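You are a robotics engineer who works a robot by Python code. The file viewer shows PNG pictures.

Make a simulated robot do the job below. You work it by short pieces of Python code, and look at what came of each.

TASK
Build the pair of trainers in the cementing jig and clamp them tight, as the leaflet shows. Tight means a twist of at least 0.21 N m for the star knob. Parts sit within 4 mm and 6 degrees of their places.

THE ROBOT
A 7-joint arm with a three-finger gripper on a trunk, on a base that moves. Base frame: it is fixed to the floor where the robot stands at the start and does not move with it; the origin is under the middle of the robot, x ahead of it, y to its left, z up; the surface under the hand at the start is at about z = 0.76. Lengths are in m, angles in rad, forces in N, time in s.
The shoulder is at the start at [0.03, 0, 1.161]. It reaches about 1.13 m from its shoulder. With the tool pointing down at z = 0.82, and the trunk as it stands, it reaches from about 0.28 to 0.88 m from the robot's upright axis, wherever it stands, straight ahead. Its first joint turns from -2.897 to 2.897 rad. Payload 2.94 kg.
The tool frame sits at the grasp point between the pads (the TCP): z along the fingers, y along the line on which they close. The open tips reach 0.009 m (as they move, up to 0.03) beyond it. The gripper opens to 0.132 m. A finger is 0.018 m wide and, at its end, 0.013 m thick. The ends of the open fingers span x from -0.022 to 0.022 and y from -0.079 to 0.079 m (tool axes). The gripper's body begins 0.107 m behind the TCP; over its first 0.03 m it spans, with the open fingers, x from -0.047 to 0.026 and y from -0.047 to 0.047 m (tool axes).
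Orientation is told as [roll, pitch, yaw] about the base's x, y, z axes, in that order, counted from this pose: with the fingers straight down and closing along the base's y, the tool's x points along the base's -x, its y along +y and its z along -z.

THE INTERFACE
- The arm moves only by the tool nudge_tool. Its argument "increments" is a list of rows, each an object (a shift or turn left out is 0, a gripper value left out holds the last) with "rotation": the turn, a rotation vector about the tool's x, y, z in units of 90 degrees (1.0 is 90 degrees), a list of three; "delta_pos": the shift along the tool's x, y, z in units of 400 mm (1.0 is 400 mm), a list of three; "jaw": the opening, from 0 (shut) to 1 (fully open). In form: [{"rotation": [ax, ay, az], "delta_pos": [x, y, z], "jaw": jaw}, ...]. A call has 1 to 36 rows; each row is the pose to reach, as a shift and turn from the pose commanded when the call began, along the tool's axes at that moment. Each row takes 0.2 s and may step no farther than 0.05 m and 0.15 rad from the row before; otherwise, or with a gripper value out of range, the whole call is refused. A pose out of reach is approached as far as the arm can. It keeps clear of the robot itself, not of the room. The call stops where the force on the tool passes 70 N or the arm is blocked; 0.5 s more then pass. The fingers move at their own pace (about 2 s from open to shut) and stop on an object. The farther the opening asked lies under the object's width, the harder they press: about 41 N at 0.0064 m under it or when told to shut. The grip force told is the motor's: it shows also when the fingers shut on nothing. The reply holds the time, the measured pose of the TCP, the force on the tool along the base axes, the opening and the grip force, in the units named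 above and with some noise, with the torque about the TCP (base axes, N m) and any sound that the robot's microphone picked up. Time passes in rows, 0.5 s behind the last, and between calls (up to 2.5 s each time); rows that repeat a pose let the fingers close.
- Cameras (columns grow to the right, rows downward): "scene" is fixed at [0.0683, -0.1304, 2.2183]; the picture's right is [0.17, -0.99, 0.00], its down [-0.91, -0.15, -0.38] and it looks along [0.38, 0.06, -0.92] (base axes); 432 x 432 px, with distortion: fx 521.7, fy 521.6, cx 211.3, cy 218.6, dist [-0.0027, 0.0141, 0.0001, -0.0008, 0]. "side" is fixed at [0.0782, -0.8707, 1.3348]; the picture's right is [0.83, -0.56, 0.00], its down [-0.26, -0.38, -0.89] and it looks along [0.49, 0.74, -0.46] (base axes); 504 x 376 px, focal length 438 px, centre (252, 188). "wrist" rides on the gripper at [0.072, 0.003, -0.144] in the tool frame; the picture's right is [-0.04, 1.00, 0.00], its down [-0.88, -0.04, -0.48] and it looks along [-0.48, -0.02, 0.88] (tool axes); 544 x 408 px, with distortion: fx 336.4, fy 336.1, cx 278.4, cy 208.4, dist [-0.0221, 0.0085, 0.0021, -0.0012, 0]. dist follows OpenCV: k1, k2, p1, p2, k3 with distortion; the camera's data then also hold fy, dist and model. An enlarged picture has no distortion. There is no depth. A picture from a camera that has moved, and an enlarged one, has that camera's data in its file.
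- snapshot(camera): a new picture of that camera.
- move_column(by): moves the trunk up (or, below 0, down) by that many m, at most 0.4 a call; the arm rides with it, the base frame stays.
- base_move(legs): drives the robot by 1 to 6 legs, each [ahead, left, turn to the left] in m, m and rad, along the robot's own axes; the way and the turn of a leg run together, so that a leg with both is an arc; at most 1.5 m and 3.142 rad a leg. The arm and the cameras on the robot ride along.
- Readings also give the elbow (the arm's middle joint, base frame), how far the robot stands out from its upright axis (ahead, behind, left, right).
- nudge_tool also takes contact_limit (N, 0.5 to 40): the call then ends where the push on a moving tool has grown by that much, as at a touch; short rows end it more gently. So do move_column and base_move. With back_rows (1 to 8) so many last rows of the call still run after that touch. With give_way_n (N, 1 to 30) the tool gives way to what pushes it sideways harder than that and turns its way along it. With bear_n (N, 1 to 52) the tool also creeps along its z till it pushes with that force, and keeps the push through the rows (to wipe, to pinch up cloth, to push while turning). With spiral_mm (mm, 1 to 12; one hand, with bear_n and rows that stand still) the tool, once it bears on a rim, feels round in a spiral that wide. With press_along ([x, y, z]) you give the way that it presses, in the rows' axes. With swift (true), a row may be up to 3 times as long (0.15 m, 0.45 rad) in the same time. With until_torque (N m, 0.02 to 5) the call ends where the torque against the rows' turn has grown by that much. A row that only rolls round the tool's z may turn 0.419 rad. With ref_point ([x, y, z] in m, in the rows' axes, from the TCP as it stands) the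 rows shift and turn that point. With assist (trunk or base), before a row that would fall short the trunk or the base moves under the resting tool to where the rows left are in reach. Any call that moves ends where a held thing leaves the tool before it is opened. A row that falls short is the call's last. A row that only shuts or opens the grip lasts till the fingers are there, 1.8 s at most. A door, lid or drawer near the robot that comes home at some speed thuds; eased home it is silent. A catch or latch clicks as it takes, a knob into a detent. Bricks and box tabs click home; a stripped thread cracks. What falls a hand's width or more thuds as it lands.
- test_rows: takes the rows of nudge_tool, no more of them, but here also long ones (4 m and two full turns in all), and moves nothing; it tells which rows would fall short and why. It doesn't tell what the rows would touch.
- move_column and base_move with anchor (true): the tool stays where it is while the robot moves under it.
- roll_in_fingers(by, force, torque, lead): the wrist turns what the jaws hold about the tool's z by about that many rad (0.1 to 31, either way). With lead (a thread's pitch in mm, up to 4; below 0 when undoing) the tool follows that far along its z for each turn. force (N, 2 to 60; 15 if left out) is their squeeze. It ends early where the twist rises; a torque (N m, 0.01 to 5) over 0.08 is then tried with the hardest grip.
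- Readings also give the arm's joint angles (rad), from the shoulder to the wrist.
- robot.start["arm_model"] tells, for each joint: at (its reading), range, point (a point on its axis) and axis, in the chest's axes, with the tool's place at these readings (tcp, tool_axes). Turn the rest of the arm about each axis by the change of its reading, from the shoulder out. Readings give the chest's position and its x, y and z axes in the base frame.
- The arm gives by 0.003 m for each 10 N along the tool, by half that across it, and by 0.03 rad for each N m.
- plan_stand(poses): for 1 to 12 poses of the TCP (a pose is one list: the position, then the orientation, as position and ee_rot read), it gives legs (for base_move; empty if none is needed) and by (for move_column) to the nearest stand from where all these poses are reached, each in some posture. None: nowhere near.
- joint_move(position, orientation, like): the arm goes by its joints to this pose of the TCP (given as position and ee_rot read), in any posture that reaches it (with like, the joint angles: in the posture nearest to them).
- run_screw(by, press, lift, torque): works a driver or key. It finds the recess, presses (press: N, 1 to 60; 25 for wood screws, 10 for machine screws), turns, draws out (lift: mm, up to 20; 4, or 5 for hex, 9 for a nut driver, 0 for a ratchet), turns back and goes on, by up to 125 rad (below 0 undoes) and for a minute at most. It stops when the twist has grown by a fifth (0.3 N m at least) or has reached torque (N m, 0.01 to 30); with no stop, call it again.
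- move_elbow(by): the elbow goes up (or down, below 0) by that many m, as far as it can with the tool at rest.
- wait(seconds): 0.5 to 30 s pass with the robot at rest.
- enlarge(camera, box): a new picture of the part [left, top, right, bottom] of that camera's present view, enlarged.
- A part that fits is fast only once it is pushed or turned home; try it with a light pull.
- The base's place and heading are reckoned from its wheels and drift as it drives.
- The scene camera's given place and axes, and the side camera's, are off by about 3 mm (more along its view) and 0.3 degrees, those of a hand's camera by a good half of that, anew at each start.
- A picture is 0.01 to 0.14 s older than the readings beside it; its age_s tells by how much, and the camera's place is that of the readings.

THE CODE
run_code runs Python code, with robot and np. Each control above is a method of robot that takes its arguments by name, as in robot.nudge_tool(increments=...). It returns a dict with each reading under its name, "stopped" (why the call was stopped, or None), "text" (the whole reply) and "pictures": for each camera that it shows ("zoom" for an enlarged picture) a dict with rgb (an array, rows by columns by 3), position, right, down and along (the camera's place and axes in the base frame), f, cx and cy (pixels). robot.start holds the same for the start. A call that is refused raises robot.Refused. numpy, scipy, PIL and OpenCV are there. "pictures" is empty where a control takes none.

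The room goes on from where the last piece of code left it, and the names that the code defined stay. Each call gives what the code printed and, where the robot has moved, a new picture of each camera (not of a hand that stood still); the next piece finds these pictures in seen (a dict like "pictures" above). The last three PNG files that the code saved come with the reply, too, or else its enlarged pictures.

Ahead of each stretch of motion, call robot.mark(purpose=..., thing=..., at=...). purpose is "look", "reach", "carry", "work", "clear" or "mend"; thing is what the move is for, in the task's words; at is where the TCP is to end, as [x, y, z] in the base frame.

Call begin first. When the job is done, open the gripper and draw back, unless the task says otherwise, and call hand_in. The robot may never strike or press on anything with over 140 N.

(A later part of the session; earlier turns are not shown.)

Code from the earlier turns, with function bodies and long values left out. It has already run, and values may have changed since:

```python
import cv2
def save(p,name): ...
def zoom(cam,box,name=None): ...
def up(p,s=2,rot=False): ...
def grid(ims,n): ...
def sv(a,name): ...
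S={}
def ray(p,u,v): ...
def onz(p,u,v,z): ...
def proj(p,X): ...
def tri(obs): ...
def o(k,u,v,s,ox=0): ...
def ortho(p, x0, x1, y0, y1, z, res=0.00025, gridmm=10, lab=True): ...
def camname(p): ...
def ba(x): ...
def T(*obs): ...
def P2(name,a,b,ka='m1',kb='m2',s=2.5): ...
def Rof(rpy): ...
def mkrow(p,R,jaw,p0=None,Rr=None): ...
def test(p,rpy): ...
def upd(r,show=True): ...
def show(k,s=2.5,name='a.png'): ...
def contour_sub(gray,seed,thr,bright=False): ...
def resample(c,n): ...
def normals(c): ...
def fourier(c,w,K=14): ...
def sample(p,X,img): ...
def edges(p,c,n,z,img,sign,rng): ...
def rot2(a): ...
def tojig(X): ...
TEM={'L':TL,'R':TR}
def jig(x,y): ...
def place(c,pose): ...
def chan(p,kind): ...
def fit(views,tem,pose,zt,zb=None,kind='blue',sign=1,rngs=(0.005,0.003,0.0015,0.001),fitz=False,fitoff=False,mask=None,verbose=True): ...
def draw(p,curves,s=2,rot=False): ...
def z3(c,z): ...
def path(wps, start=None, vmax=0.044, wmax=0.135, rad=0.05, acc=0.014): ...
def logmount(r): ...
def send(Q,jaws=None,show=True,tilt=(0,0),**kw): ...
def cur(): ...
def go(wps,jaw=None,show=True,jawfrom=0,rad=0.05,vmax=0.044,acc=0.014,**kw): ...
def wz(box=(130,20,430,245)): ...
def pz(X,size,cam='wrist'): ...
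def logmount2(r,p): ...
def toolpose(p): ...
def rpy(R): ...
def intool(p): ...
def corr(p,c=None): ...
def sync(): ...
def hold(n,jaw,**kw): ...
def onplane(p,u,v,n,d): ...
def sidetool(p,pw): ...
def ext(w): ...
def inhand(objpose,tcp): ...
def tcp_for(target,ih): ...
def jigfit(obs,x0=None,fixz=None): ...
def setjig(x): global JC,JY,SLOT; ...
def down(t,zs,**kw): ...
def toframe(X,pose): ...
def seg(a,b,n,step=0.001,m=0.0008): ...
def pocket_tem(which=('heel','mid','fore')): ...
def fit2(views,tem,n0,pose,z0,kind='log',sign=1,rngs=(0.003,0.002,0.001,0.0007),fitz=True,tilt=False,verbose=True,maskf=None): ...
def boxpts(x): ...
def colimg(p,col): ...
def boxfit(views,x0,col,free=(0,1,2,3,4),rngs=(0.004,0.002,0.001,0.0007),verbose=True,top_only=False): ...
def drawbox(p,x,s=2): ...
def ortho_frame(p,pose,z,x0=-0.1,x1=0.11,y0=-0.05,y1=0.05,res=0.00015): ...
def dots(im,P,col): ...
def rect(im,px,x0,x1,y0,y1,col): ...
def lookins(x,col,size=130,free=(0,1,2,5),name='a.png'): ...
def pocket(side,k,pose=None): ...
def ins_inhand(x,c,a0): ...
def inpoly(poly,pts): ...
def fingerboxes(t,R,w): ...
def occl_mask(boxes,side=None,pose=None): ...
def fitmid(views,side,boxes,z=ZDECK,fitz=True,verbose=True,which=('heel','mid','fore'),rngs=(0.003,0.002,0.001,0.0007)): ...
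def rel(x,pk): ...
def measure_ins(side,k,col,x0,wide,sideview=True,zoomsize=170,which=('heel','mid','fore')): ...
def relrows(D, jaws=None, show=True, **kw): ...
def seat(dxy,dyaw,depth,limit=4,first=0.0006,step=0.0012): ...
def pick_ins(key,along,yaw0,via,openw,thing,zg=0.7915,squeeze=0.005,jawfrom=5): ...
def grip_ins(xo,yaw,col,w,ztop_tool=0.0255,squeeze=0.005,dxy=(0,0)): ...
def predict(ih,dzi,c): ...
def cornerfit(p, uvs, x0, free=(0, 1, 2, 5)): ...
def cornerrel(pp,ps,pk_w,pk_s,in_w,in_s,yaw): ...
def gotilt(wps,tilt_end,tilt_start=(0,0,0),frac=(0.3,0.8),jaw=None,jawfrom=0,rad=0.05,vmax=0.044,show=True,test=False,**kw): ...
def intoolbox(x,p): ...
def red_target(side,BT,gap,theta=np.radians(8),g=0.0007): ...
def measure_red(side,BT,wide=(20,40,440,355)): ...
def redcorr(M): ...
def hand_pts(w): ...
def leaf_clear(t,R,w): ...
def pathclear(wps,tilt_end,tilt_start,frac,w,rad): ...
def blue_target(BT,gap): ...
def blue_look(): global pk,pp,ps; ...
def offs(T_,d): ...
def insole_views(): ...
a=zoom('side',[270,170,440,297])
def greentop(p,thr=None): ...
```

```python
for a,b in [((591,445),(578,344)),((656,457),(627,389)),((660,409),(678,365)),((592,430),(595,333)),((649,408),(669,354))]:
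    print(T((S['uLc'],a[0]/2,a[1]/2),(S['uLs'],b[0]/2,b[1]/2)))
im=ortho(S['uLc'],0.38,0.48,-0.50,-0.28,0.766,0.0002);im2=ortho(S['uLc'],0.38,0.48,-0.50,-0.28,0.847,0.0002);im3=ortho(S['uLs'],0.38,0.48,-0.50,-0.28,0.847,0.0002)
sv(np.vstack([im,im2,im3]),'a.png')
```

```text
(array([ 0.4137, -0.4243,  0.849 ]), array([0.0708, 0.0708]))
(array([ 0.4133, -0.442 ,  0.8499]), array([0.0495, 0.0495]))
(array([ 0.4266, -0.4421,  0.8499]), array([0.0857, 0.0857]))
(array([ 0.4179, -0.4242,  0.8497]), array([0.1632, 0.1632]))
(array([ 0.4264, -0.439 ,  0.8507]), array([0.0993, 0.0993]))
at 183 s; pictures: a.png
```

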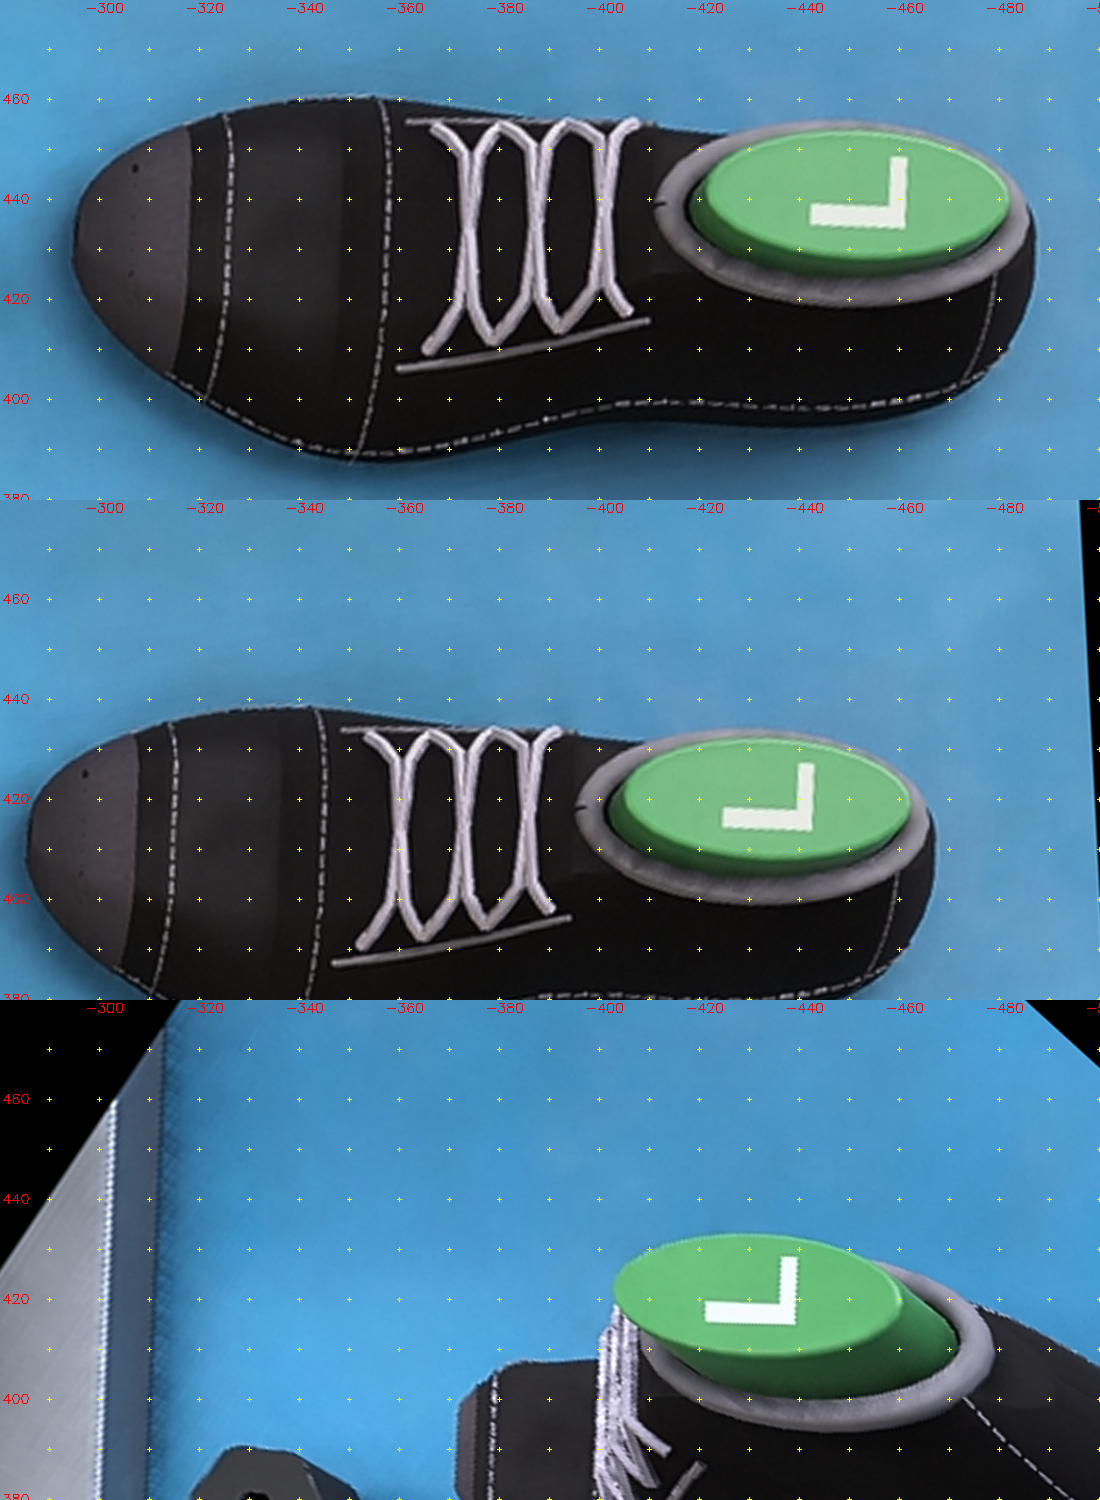

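```python
ZG=0.8495
th=np.linspace(0,2*np.pi,120,endpoint=False);EL=np.stack([0.0285*np.cos(th),0.0122*np.sin(th)],1)
im=ortho(S['uRs'],0.40,0.50,0.07,0.15,ZG,0.00015)
ims=[im]
for k in ['sU','sL','dU','dL','sJ','sR']:
    p=corr(S[k]);u,v=proj(p,[0.45,0.115,ZG]);print(k,camname(p),p['f'],u,v)
```

```text
sU scene 1609.1 165.06381184423194 475.4309073558325
sL scene 1732.8 277.27797723179737 262.6027632006629
dU side 1832.1 -126.10911582165676 195.36782048857214
dL side 1832.1 187.1908841783433 153.56782048857215
sJ scene 1877.1 -59.38682417947436 230.46831533008094
sR scene 1607.3 -343.5195794063551 182.25670088436368
at 183 s; pictures: none, as the robot has not moved
```

```python
ims=[ortho(corr(S[k]),0.41,0.50,0.08,0.15,ZG,0.00015) for k in ['uRs','sL','dL']]
sv(np.hstack(ims),'a.png')
im=ortho(corr(S['sL']),0.39,0.62,0.06,0.16,0.766,0.00025);sv(im,'b.png')
```

```text
at 183 s; pictures: a.png, b.png
```

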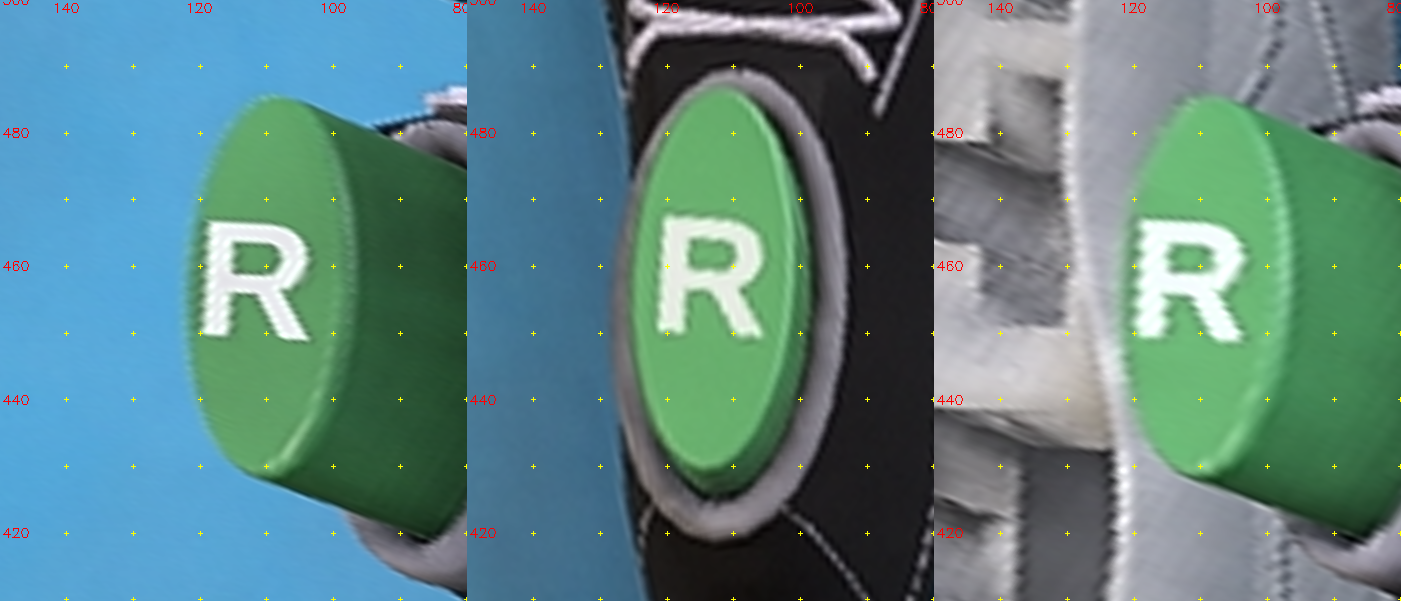

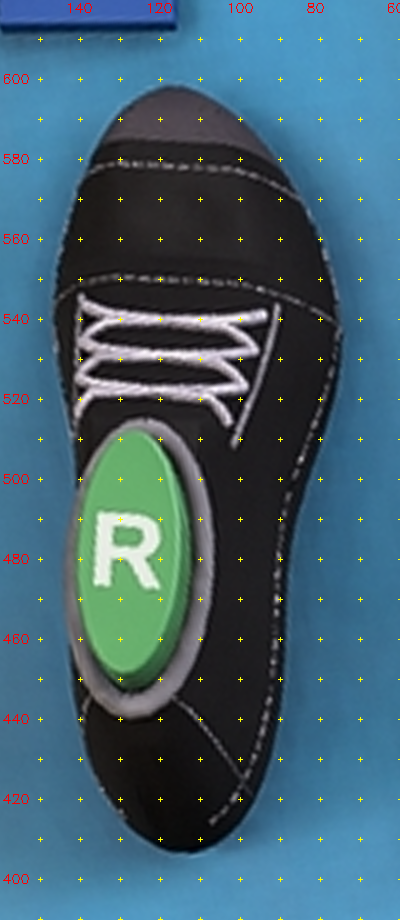

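```python
sync()
robot.mark(purpose='reach',thing='right upper',at=[0.4575,0.110,0.869])
r=go([(0.4987,-0.022,0.915,0.0),(0.4575,0.110,0.925,-0.04),(0.4575,0.110,0.905,-0.04)],jaw=0.046,jawfrom=3,rad=0.04)
S['u1']=corr(wz((110,0,450,400)));S['u1f']=corr(robot.snapshot(camera='wrist')['pictures']['wrist'])
sv(up(S['u1'],3),'a.png');print(S['u1']['tcp'],S['u1']['rgb'].shape)
```

```text
t 184.6 stop None p [0.4551, 0.1086, 0.9065] rot [-0.003, -0.003, -0.037] F [-0.8, -0.8, 0.3] T [0.03, -0.04, 0.01] w 0.0459 ff 0.1
    ["joints allow a turn about the tool's z of: [2.443, -3.316]"]
[0.4549 0.1089 0.9063] (410, 544, 3)
at 185 s; pictures: scene, wrist, side, a.png
```

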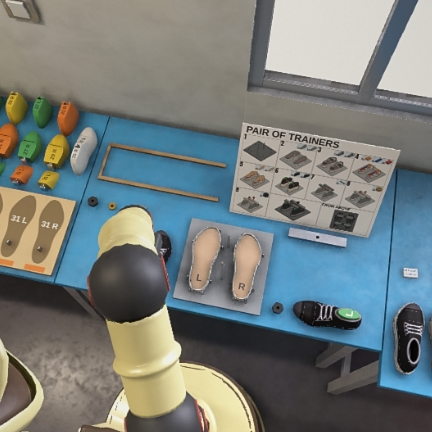

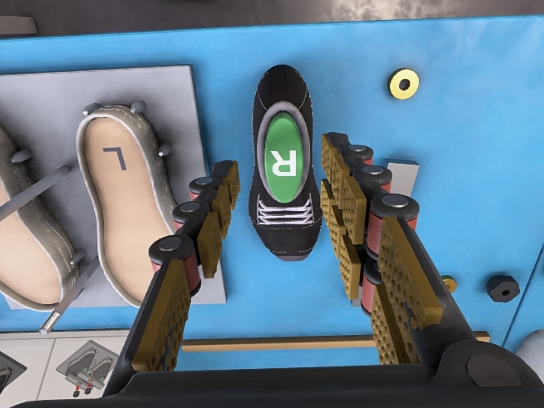

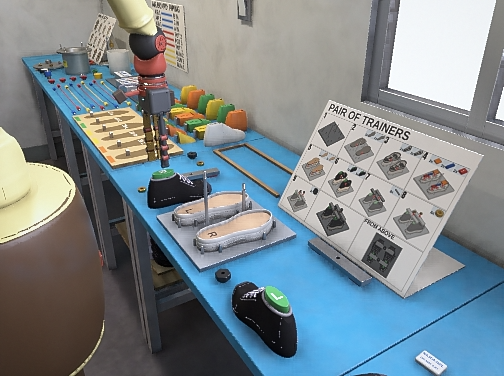

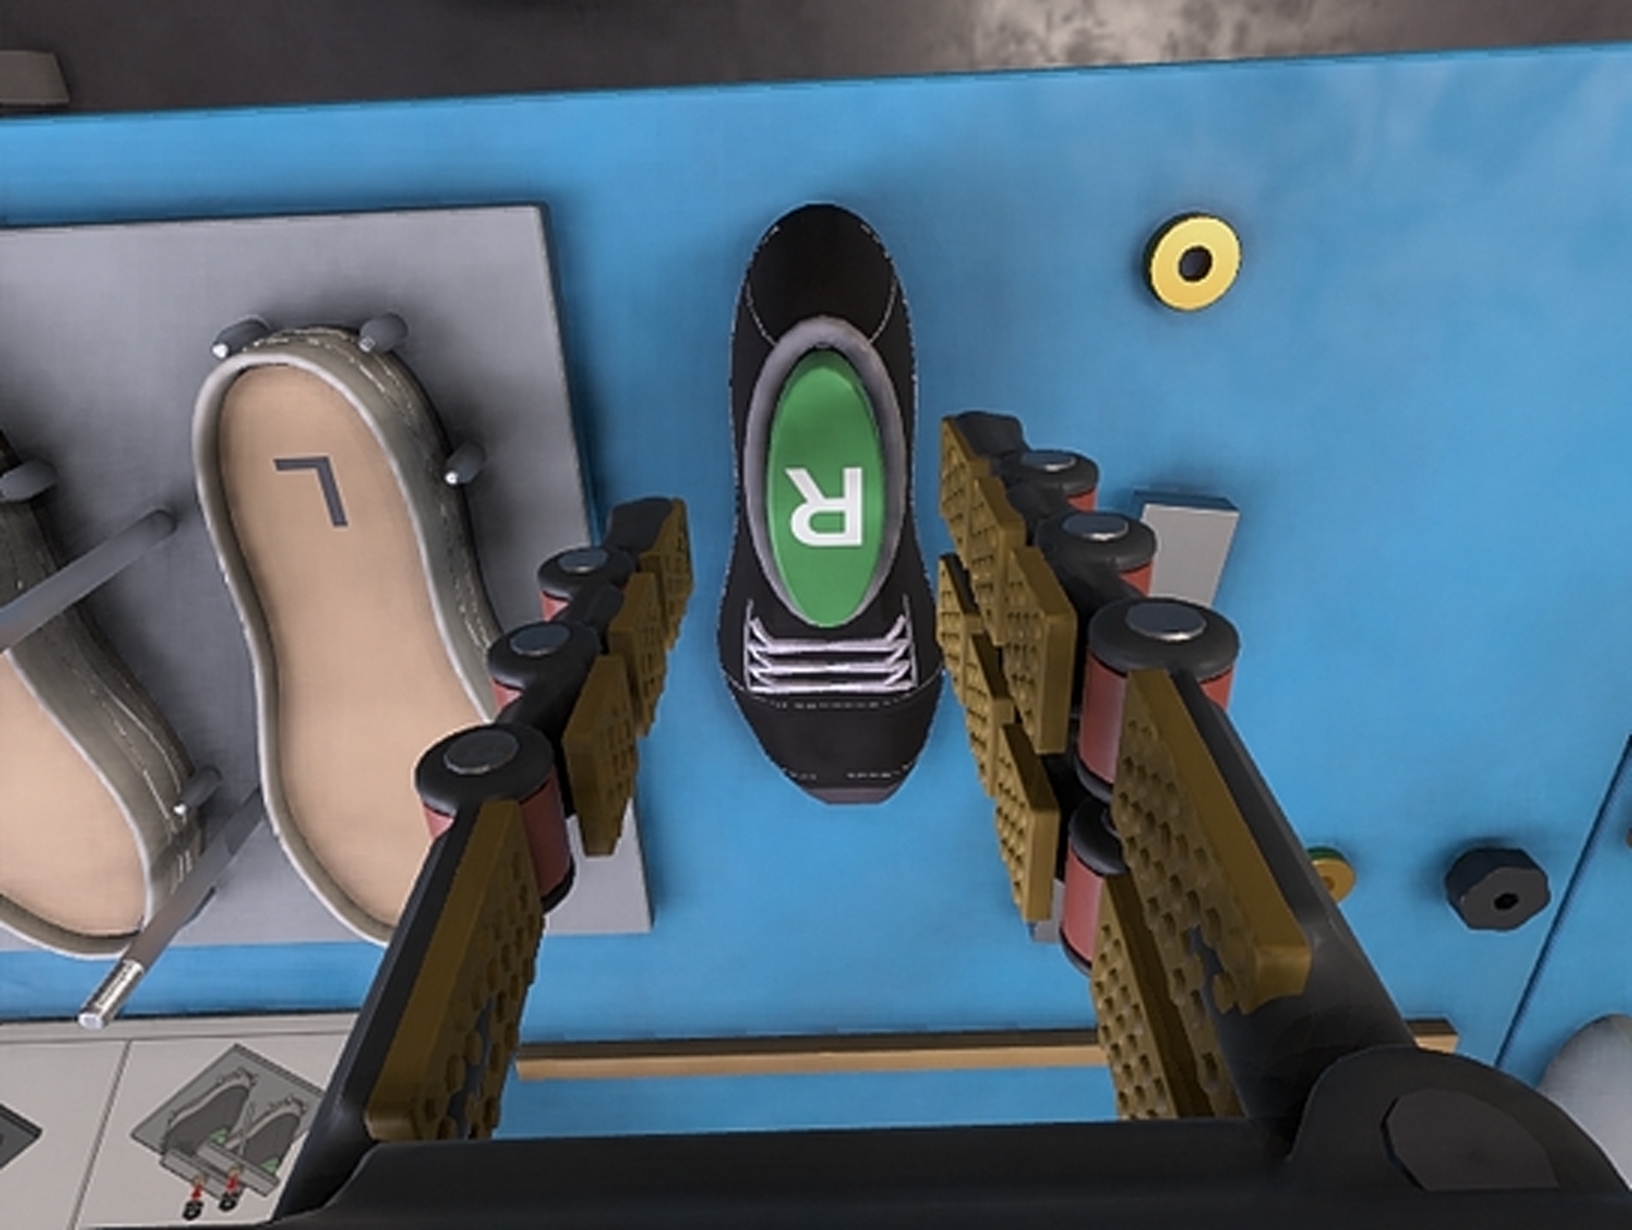

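```python
S['u1']=corr(wz((140,55,420,270)));S['u1s']=pz([0.49,0.11,0.81],100,'side')
S['u1a']=corr(wz((220,55,360,160)));S['u1b']=corr(wz((220,175,360,280)))
S['u1c']=pz([0.5,0.11,0.80],90,'scene')
p=S['u1']
pose0=[0.4575+0.0406,0.1085,-0.04]
tem=offs(TEM['R'],-0.0048)
m=(tem[:,0]<-0.02)*1.0
g,dz,off=fit([p],EL,[0.4575,0.110,-0.04],ZG-0.0005,ZG-0.011,kind='green',sign=-1,rngs=(0.003,0.002,0.001),fitoff=True)
ims=[]
for z in (0.766,0.775,ZG):
    im,px=ortho_frame(p,np.array(pose0),z,res=0.0002)
    for c in ([tem] if z<0.8 else [toframe(place(EL,g),np.array(pose0))]):
        for q in px(c): cv2.circle(im,(int(q[0]),int(q[1])),1,(255,255,0),-1)
    ims.append(im)
sv(np.vstack(ims),'a.png');sv(up(S['u1s'],3),'b.png');sv(up(p,3),'c.png')
```

```text
fit [ 0.4587  0.1108 -0.0413] dz 0.0000 off 0.0002 rms 0.07mm n=82
at 185 s; pictures: a.png, b.png, c.png
```

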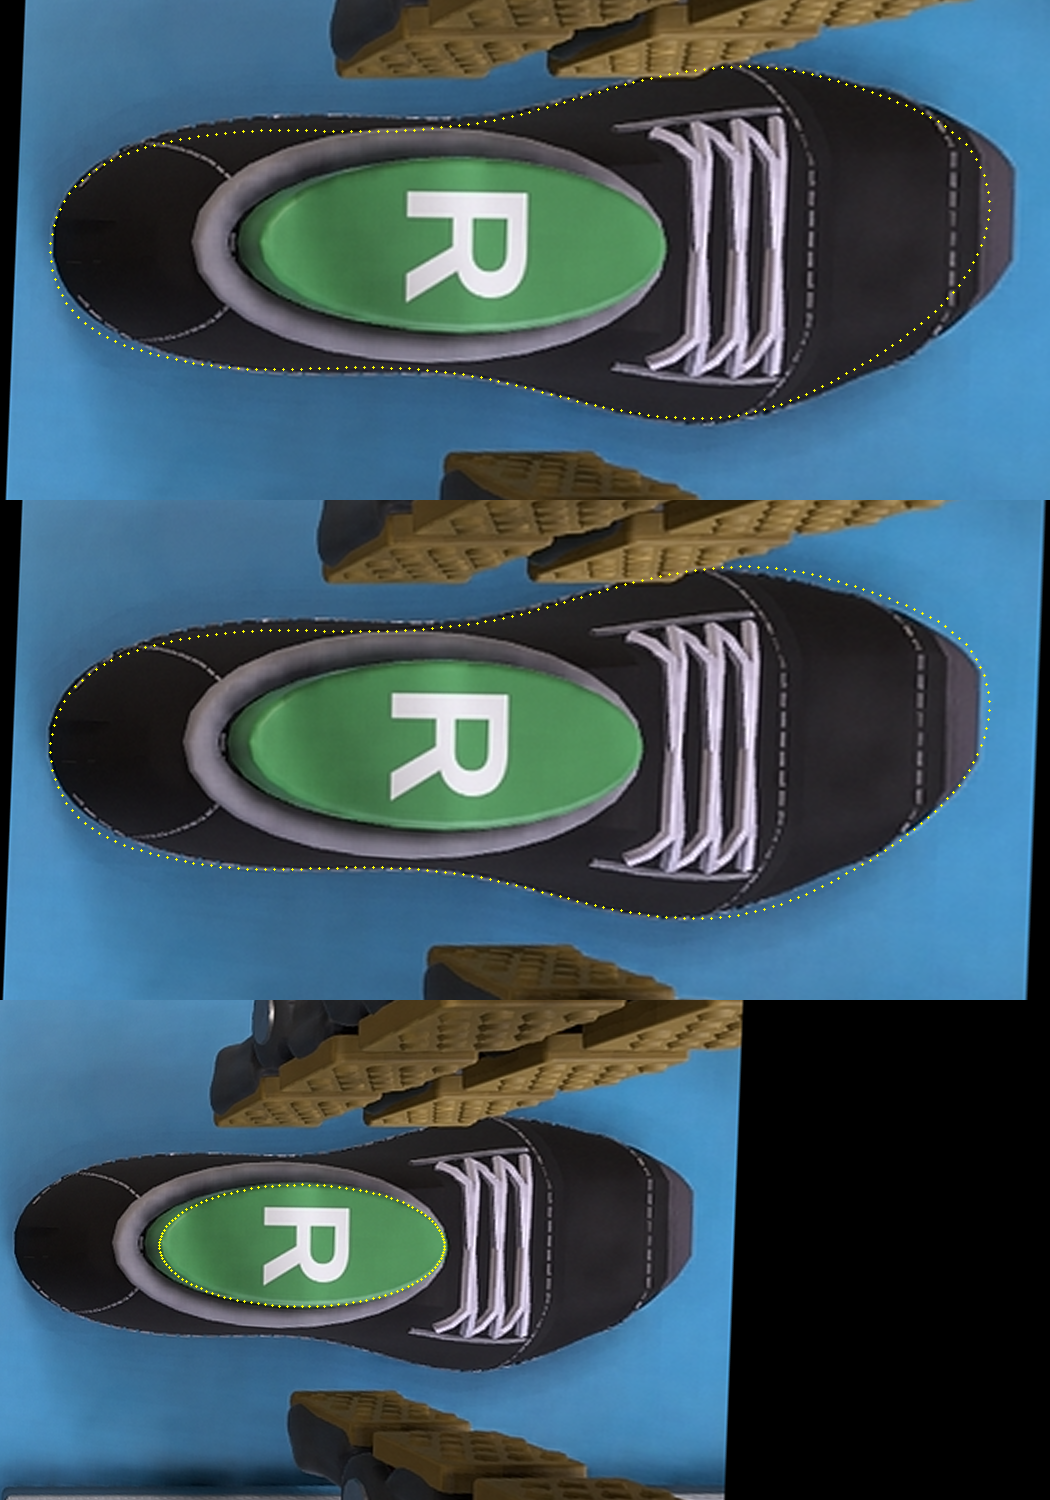

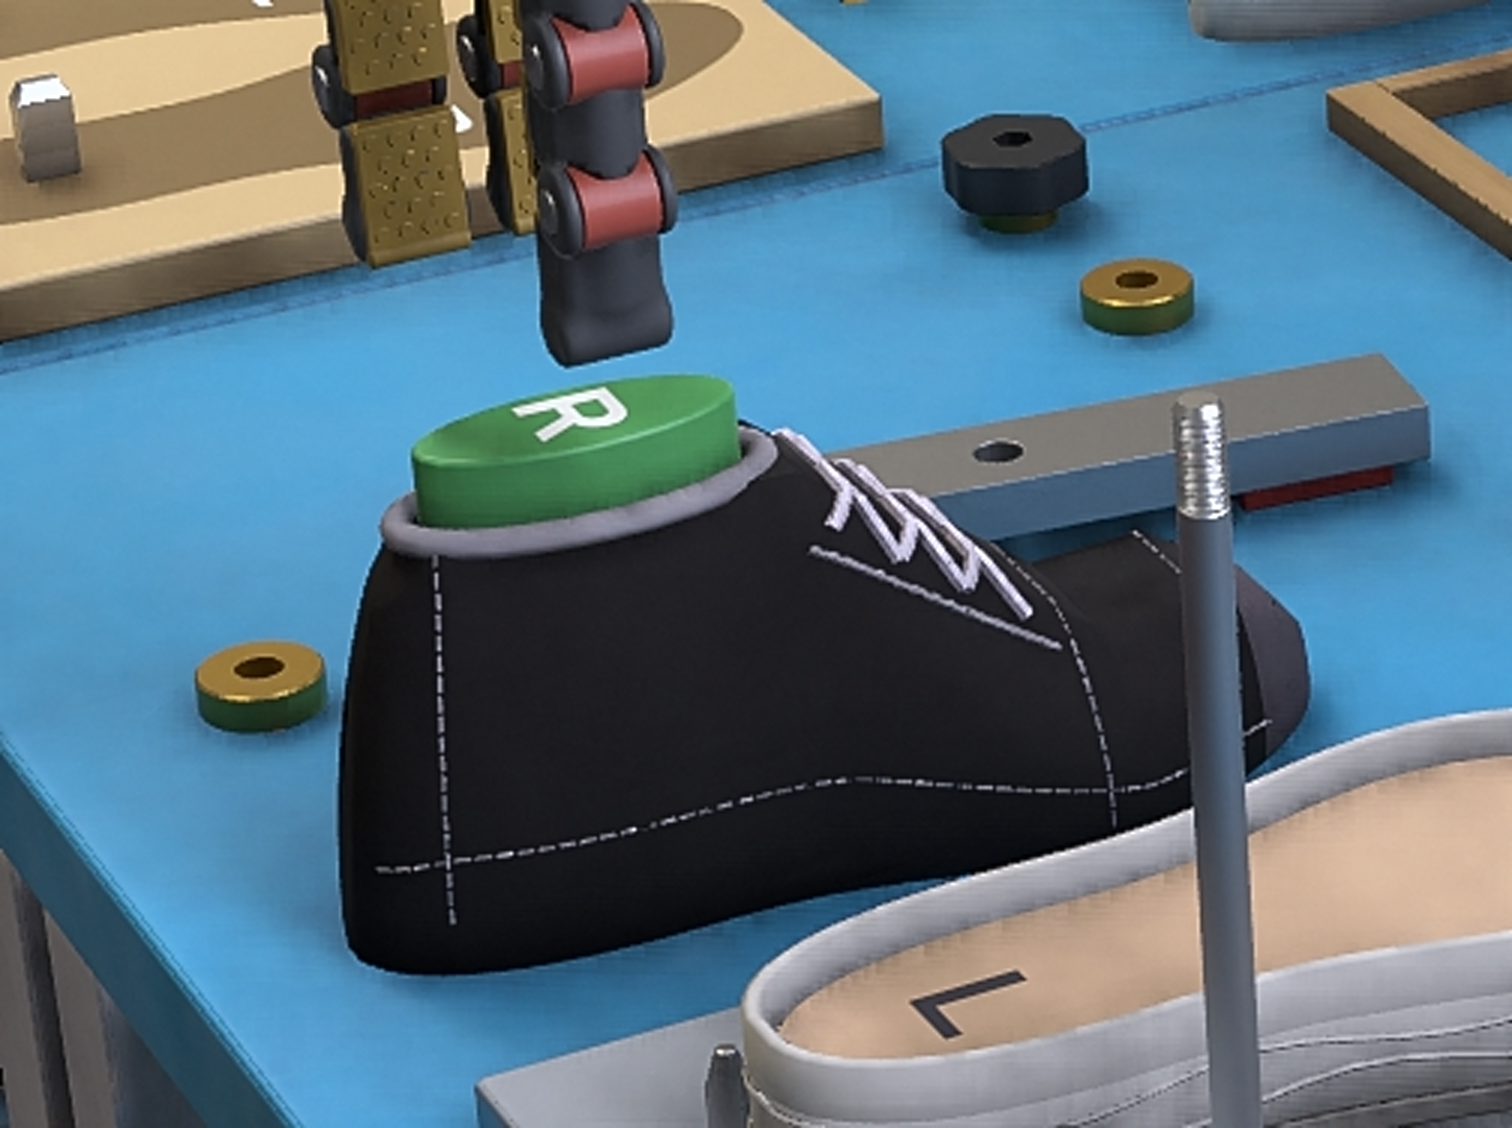

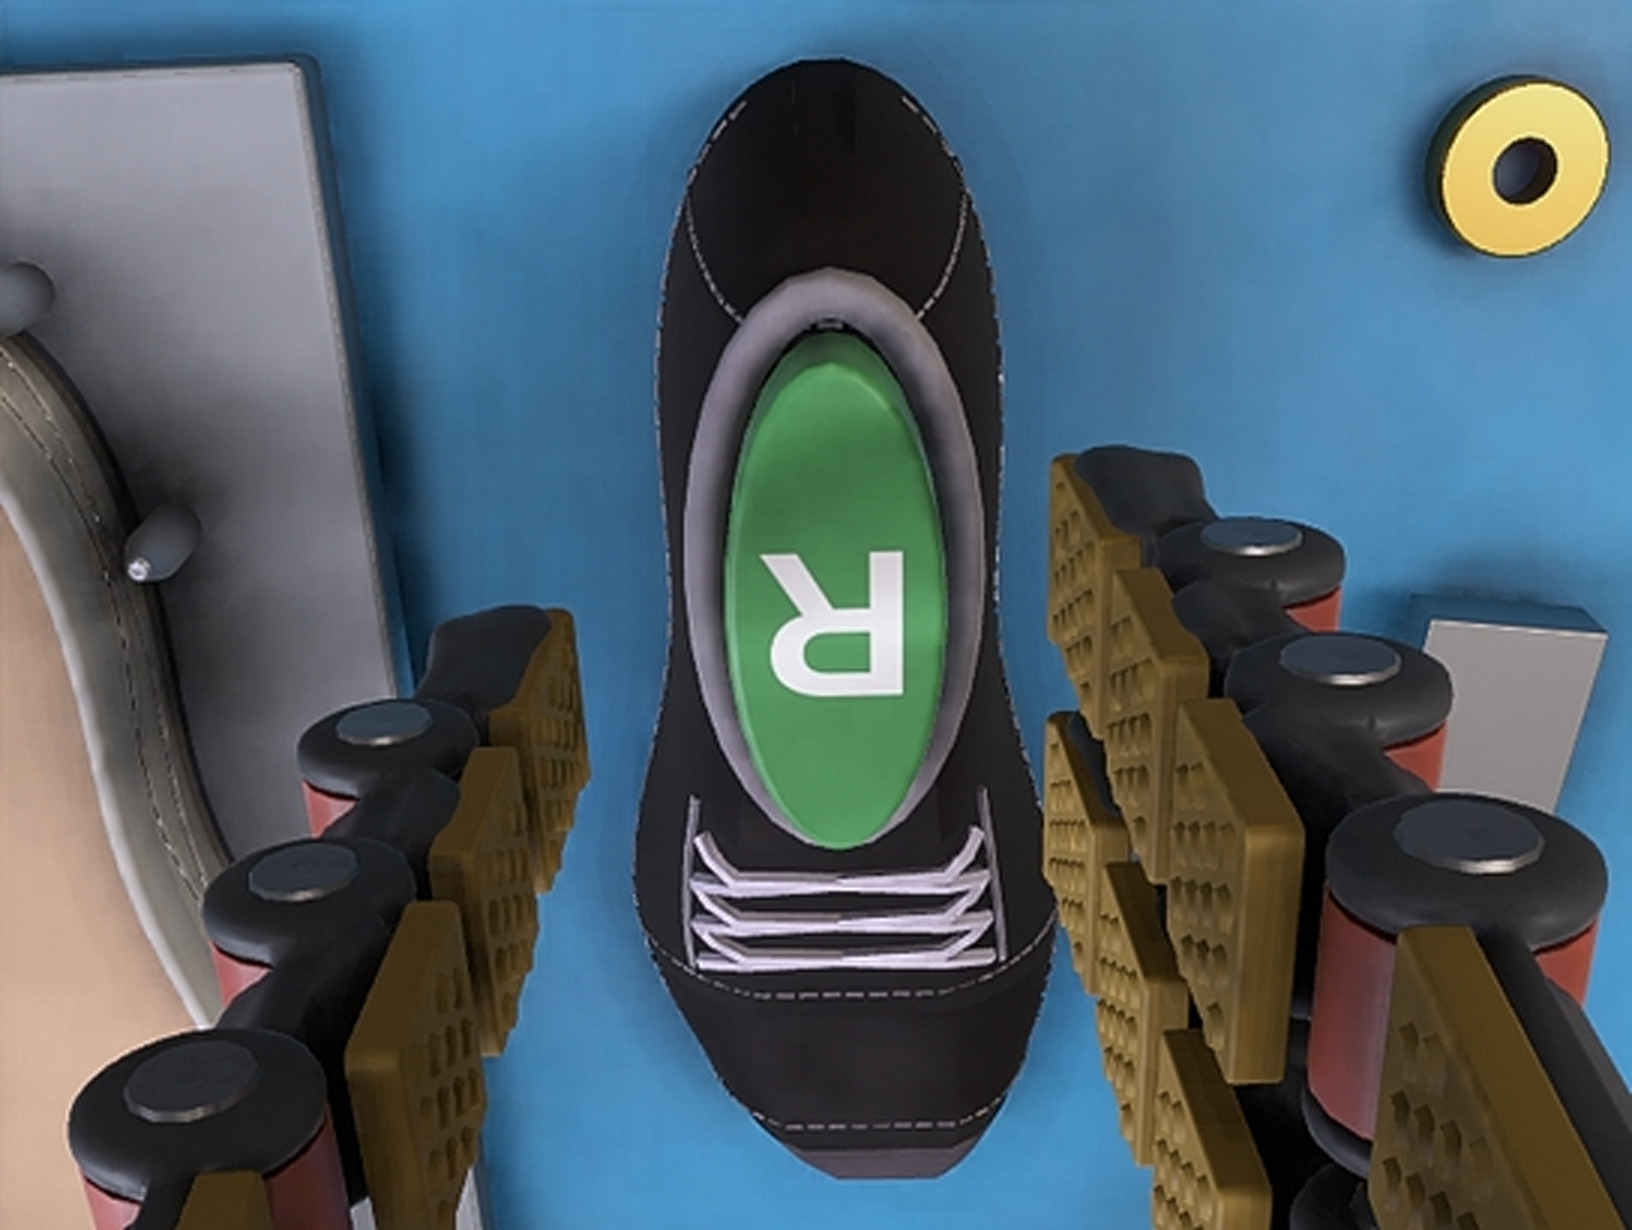

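```python
tem=offs(TEM['R'],-0.0048)
for z in (0.768,0.772,0.776):
    m=((tem[:,0]<0.075)&~((tem[:,1]>0)&(tem[:,0]>0.0)&(tem[:,0]<0.05)))*1.0
    q,dz,off=fit([S['u1']],tem,pose0,z,z,kind='log',sign=1,mask=m,fitoff=True)
    print('   top in sole frame',toframe(g[None,:2],q),g[2]-q[2])
# side view: bottom edge
p=S['u1s'];q,dz,off=fit([S['u1']],tem,pose0,0.772,0.772,kind='log',sign=1,mask=m,fitoff=True)
sv(draw(p,[(z3(place(tem,q),0.7585),(255,255,0)),(z3(place(EL,g),ZG),(255,0,0)),(z3(place(offs(EL,0.003),g),ZG-0.012),(0,255,255))],3),'a.png')
UR=q.copy();GR=g.copy()
print(TEM['R'][np.argmin(TEM['R'][:,0])],TEM['R'][np.argmax(TEM['R'][:,0])])
```

```text
fit [ 0.499   0.1092 -0.0578] dz 0.0000 off 0.0005 rms 0.12mm n=44
   top in sole frame [[-0.0403 -0.0007]] 0.016515347412764288
fit [ 0.4998  0.1093 -0.051 ] dz 0.0000 off 0.0009 rms 0.13mm n=57
   top in sole frame [[-0.0411 -0.0006]] 0.009680993142671464
fit [ 0.497   0.1086 -0.0595] dz 0.0000 off -0.0006 rms 0.13mm n=40
   top in sole frame [[-0.0384 -0.0001]] 0.018228354314589967
fit [ 0.4998  0.1093 -0.051 ] dz 0.0000 off 0.0009 rms 0.13mm n=57
[-0.0946 -0.0007] [0.1027 0.0079]
at 185 s; pictures: a.png
```

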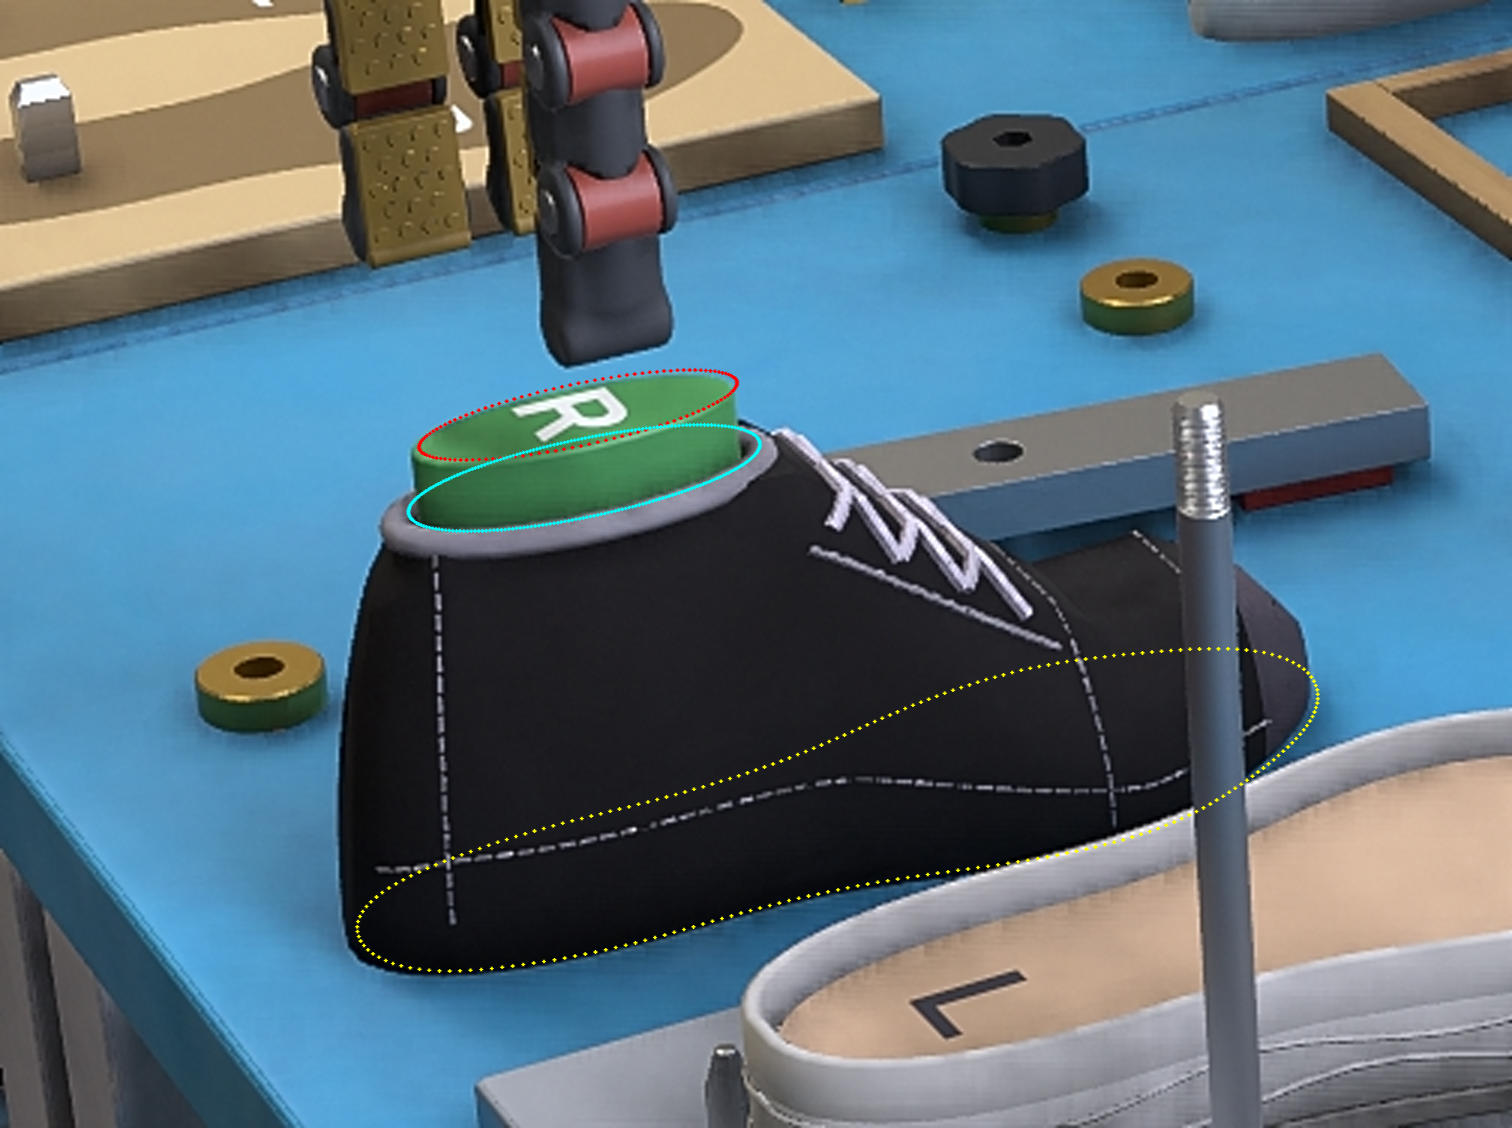

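```python
def sil(p,tem,q,z,rng=0.004):
    c=place(tem,q);n=normals(tem)@rot2(q[2]).T
    a=p['rgb'].astype(float);img=a[...,2]-a[...,0]
    d,w=edges(p,c,n,np.full(len(c),z) if np.isscalar(z) else z,img,1,rng)
    return d,w
for z in (0.769,0.773):
    d,w=sil(S['u1'],tem,UR,z)
    print(z)
    for i in range(0,240,6): print(i,np.round(tem[i]*1000),'%.2f %.1f'%(d[i]*1000,w[i]),end=' | ')
    print()
im,px=ortho_frame(S['u1'],UR,0.772,res=0.00012)
for q in px(tem): cv2.circle(im,(int(q[0]),int(q[1])),1,(255,255,0),-1)
im2,px=ortho_frame(S['uLc'],np.array([0.4197,-0.433+0.0406,np.pi/2-0.0]),0.766,res=0.00012)
for q in px(offs(TEM['L'],-0.0048)): cv2.circle(im2,(int(q[0]),int(q[1])),1,(255,255,0),-1)
sv(im,'a.png');sv(im2,'b.png')
```

```text
0.769
0 [-90.  -1.] 1.50 8.0 | 6 [-87.  10.] 1.15 7.2 | 12 [-79.  17.] 0.50 7.9 | 18 [-69.  21.] 1.10 7.1 | 24 [-58.  23.] 1.46 6.8 | 30 [-48.  24.] 1.61 6.9 | 36 [-37.  24.] 1.79 6.5 | 42 [-26.  24.] 1.68 6.7 | 48 [-15.  24.] 1.07 5.4 | 54 [-4. 25.] 0.97 5.3 | 60 [ 6. 27.] 0.92 5.7 | 66 [16. 30.] 0.97 6.0 | 72 [27. 33.] 1.92 0.7 | 78 [37. 36.] -3.84 0.1 | 84 [48. 37.] -0.08 6.0 | 90 [59. 36.] -0.67 6.1 | 96 [69. 33.] -0.62 7.4 | 102 [80. 29.] -0.38 7.3 | 108 [89. 25.] 0.17 9.2 | 114 [96. 16.] 1.97 8.0 | 120 [98.  6.] 0.97 7.9 | 126 [94. -4.] 2.61 8.1 | 132 [ 87. -12.] 1.56 8.1 | 138 [ 79. -19.] 1.53 7.0 | 144 [ 69. -25.] -0.10 6.9 | 150 [ 60. -30.] -0.37 5.9 | 156 [ 49. -33.] -0.06 5.5 | 162 [ 39. -34.] 1.17 6.1 | 168 [ 28. -33.] 1.36 6.7 | 174 [ 17. -31.] 1.37 6.7 | 180 [  7. -28.] 1.21 7.2 | 186 [ -4. -26.] 1.18 5.4 | 192 [-14. -24.] 1.57 6.4 | 198 [-25. -24.] 2.10 6.7 | 204 [-36. -24.] 2.24 6.3 | 210 [-47. -24.] 1.82 6.8 | 216 [-58. -23.] 1.46 7.3 | 222 [-68. -21.] 1.05 7.3 | 228 [-78. -18.] 0.46 7.4 | 234 [-87. -11.] 0.88 7.8 |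 
0.773
0 [-90.  -1.] 1.88 8.1 | 6 [-87.  10.] 1.36 7.5 | 12 [-79.  17.] 0.52 7.6 | 18 [-69.  21.] 0.99 6.8 | 24 [-58.  23.] 1.29 7.0 | 30 [-48.  24.] 1.38 6.9 | 36 [-37.  24.] 1.47 7.4 | 42 [-26.  24.] 1.38 6.7 | 48 [-15.  24.] 1.01 6.2 | 54 [-4. 25.] 0.95 5.6 | 60 [ 6. 27.] 1.03 6.4 | 66 [16. 30.] 0.99 5.8 | 72 [27. 33.] 1.85 0.4 | 78 [37. 36.] 3.57 0.5 | 84 [48. 37.] -0.64 6.8 | 90 [59. 36.] -1.62 7.8 | 96 [69. 33.] -1.55 7.4 | 102 [80. 29.] -1.72 7.8 | 108 [89. 25.] -1.72 9.0 | 114 [96. 16.] -0.98 7.6 | 120 [98.  6.] -2.13 8.1 | 126 [94. -4.] -0.06 8.4 | 132 [ 87. -12.] -0.50 8.9 | 138 [ 79. -19.] -0.53 7.8 | 144 [ 69. -25.] -1.20 6.8 | 150 [ 60. -30.] -1.71 6.2 | 156 [ 49. -33.] -1.05 5.0 | 162 [ 39. -34.] 0.46 6.0 | 168 [ 28. -33.] 1.24 6.7 | 174 [ 17. -31.] 1.26 6.8 | 180 [  7. -28.] 1.25 7.1 | 186 [ -4. -26.] 1.33 6.0 | 192 [-14. -24.] 1.44 6.7 | 198 [-25. -24.] 1.73 6.4 | 204 [-36. -24.] 1.74 6.6 | 210 [-47. -24.] 1.28 6.2 | 216 [-58. -23.] 0.78 6.1 | 222 [-68. -21.] 0.64 7.2 | 228 [-78. -18.] 0.55 7.2 | 234 [-87. -11.] 1.10 7.9 |
at 185 s; pictures: a.png, b.png
```

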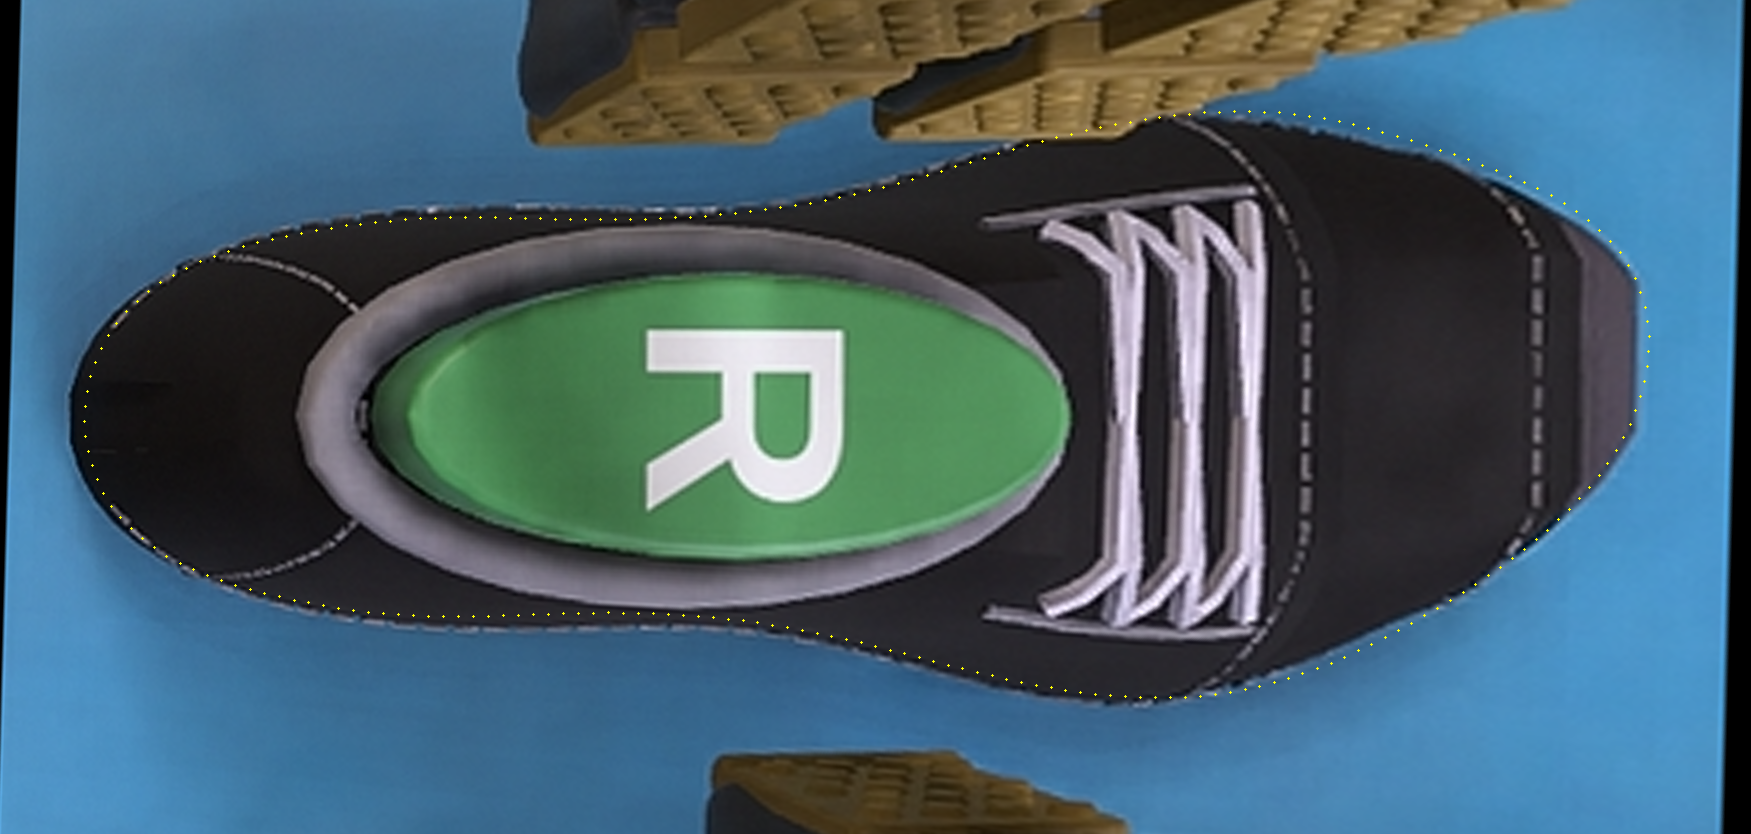

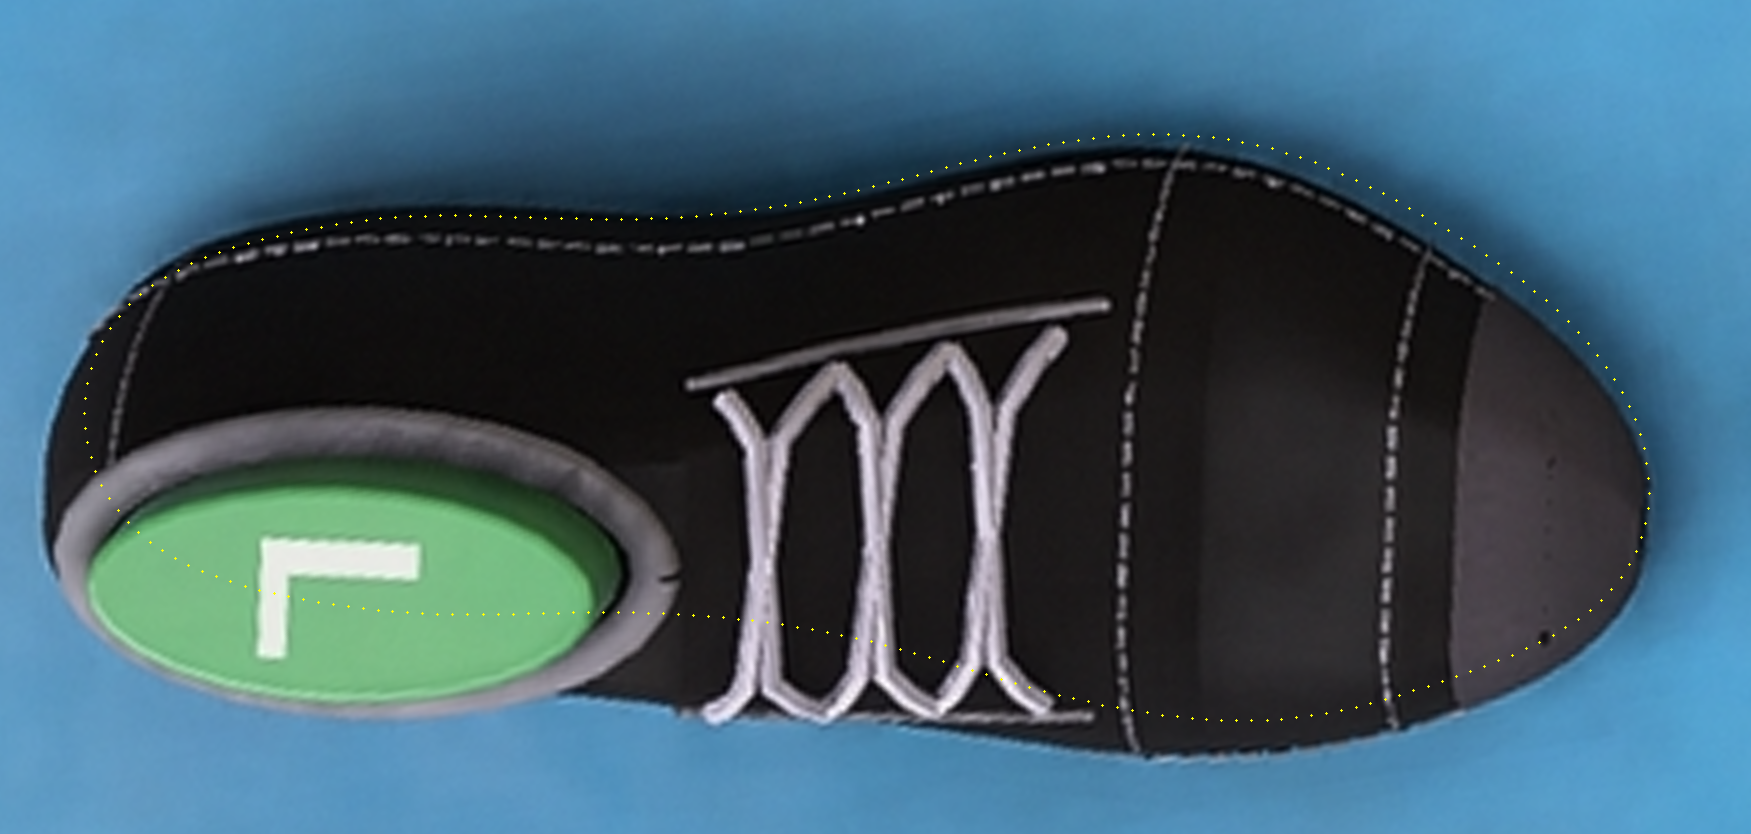

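```python
UR=np.array([0.4985,0.1091,-0.053]);GREL={'R':np.r_[toframe(GR[None,:2],UR)[0],GR[2]-UR[2]]};GREL['L']=GREL['R']*[1,-1,-1];print(GREL)
sync()
robot.mark(purpose='reach',thing='right upper',at=[0.4587,0.1108,0.8675])
r=go([(0.4590,0.1108,0.885,-0.041),(0.4590,0.1108,0.8675,-0.041)],jaw=0.036,rad=0.01)
S['u2']=corr(wz((150,60,410,255)))
g2,_,_=fit([S['u2']],EL,GR,ZG-0.0005,ZG-0.011,kind='green',sign=-1,rngs=(0.003,0.002,0.001),fitoff=True)
print(S['u2']['tcp'],inhand(g2,sync()))
S['u2s']=pz([0.46,0.11,0.84],60,'side');sv(np.vstack([up(S['u2'],2)[:,:1008],up(S['u2s'],2)]),'a.png')
```

```text
{'R': array([-0.0398, -0.0004,  0.0117]), 'L': array([-0.0398,  0.0004, -0.0117])}
t 185.7 stop None p [0.4584, 0.1092, 0.8666] rot [0.005, -0.005, -0.035] F [0.7, -0.1, -0.2] T [-0.01, -0.01, 0.01] w 0.0353 ff 0.1
    ["joints allow a turn about the tool's z of: [2.443, -3.316]"]
fit [ 0.4591  0.111  -0.0526] dz 0.0000 off 0.0002 rms 0.09mm n=48
[0.4589 0.1104 0.866 ] [ 0.0002  0.0006 -0.015 ]
at 186 s; pictures: scene, wrist, side, a.png
```

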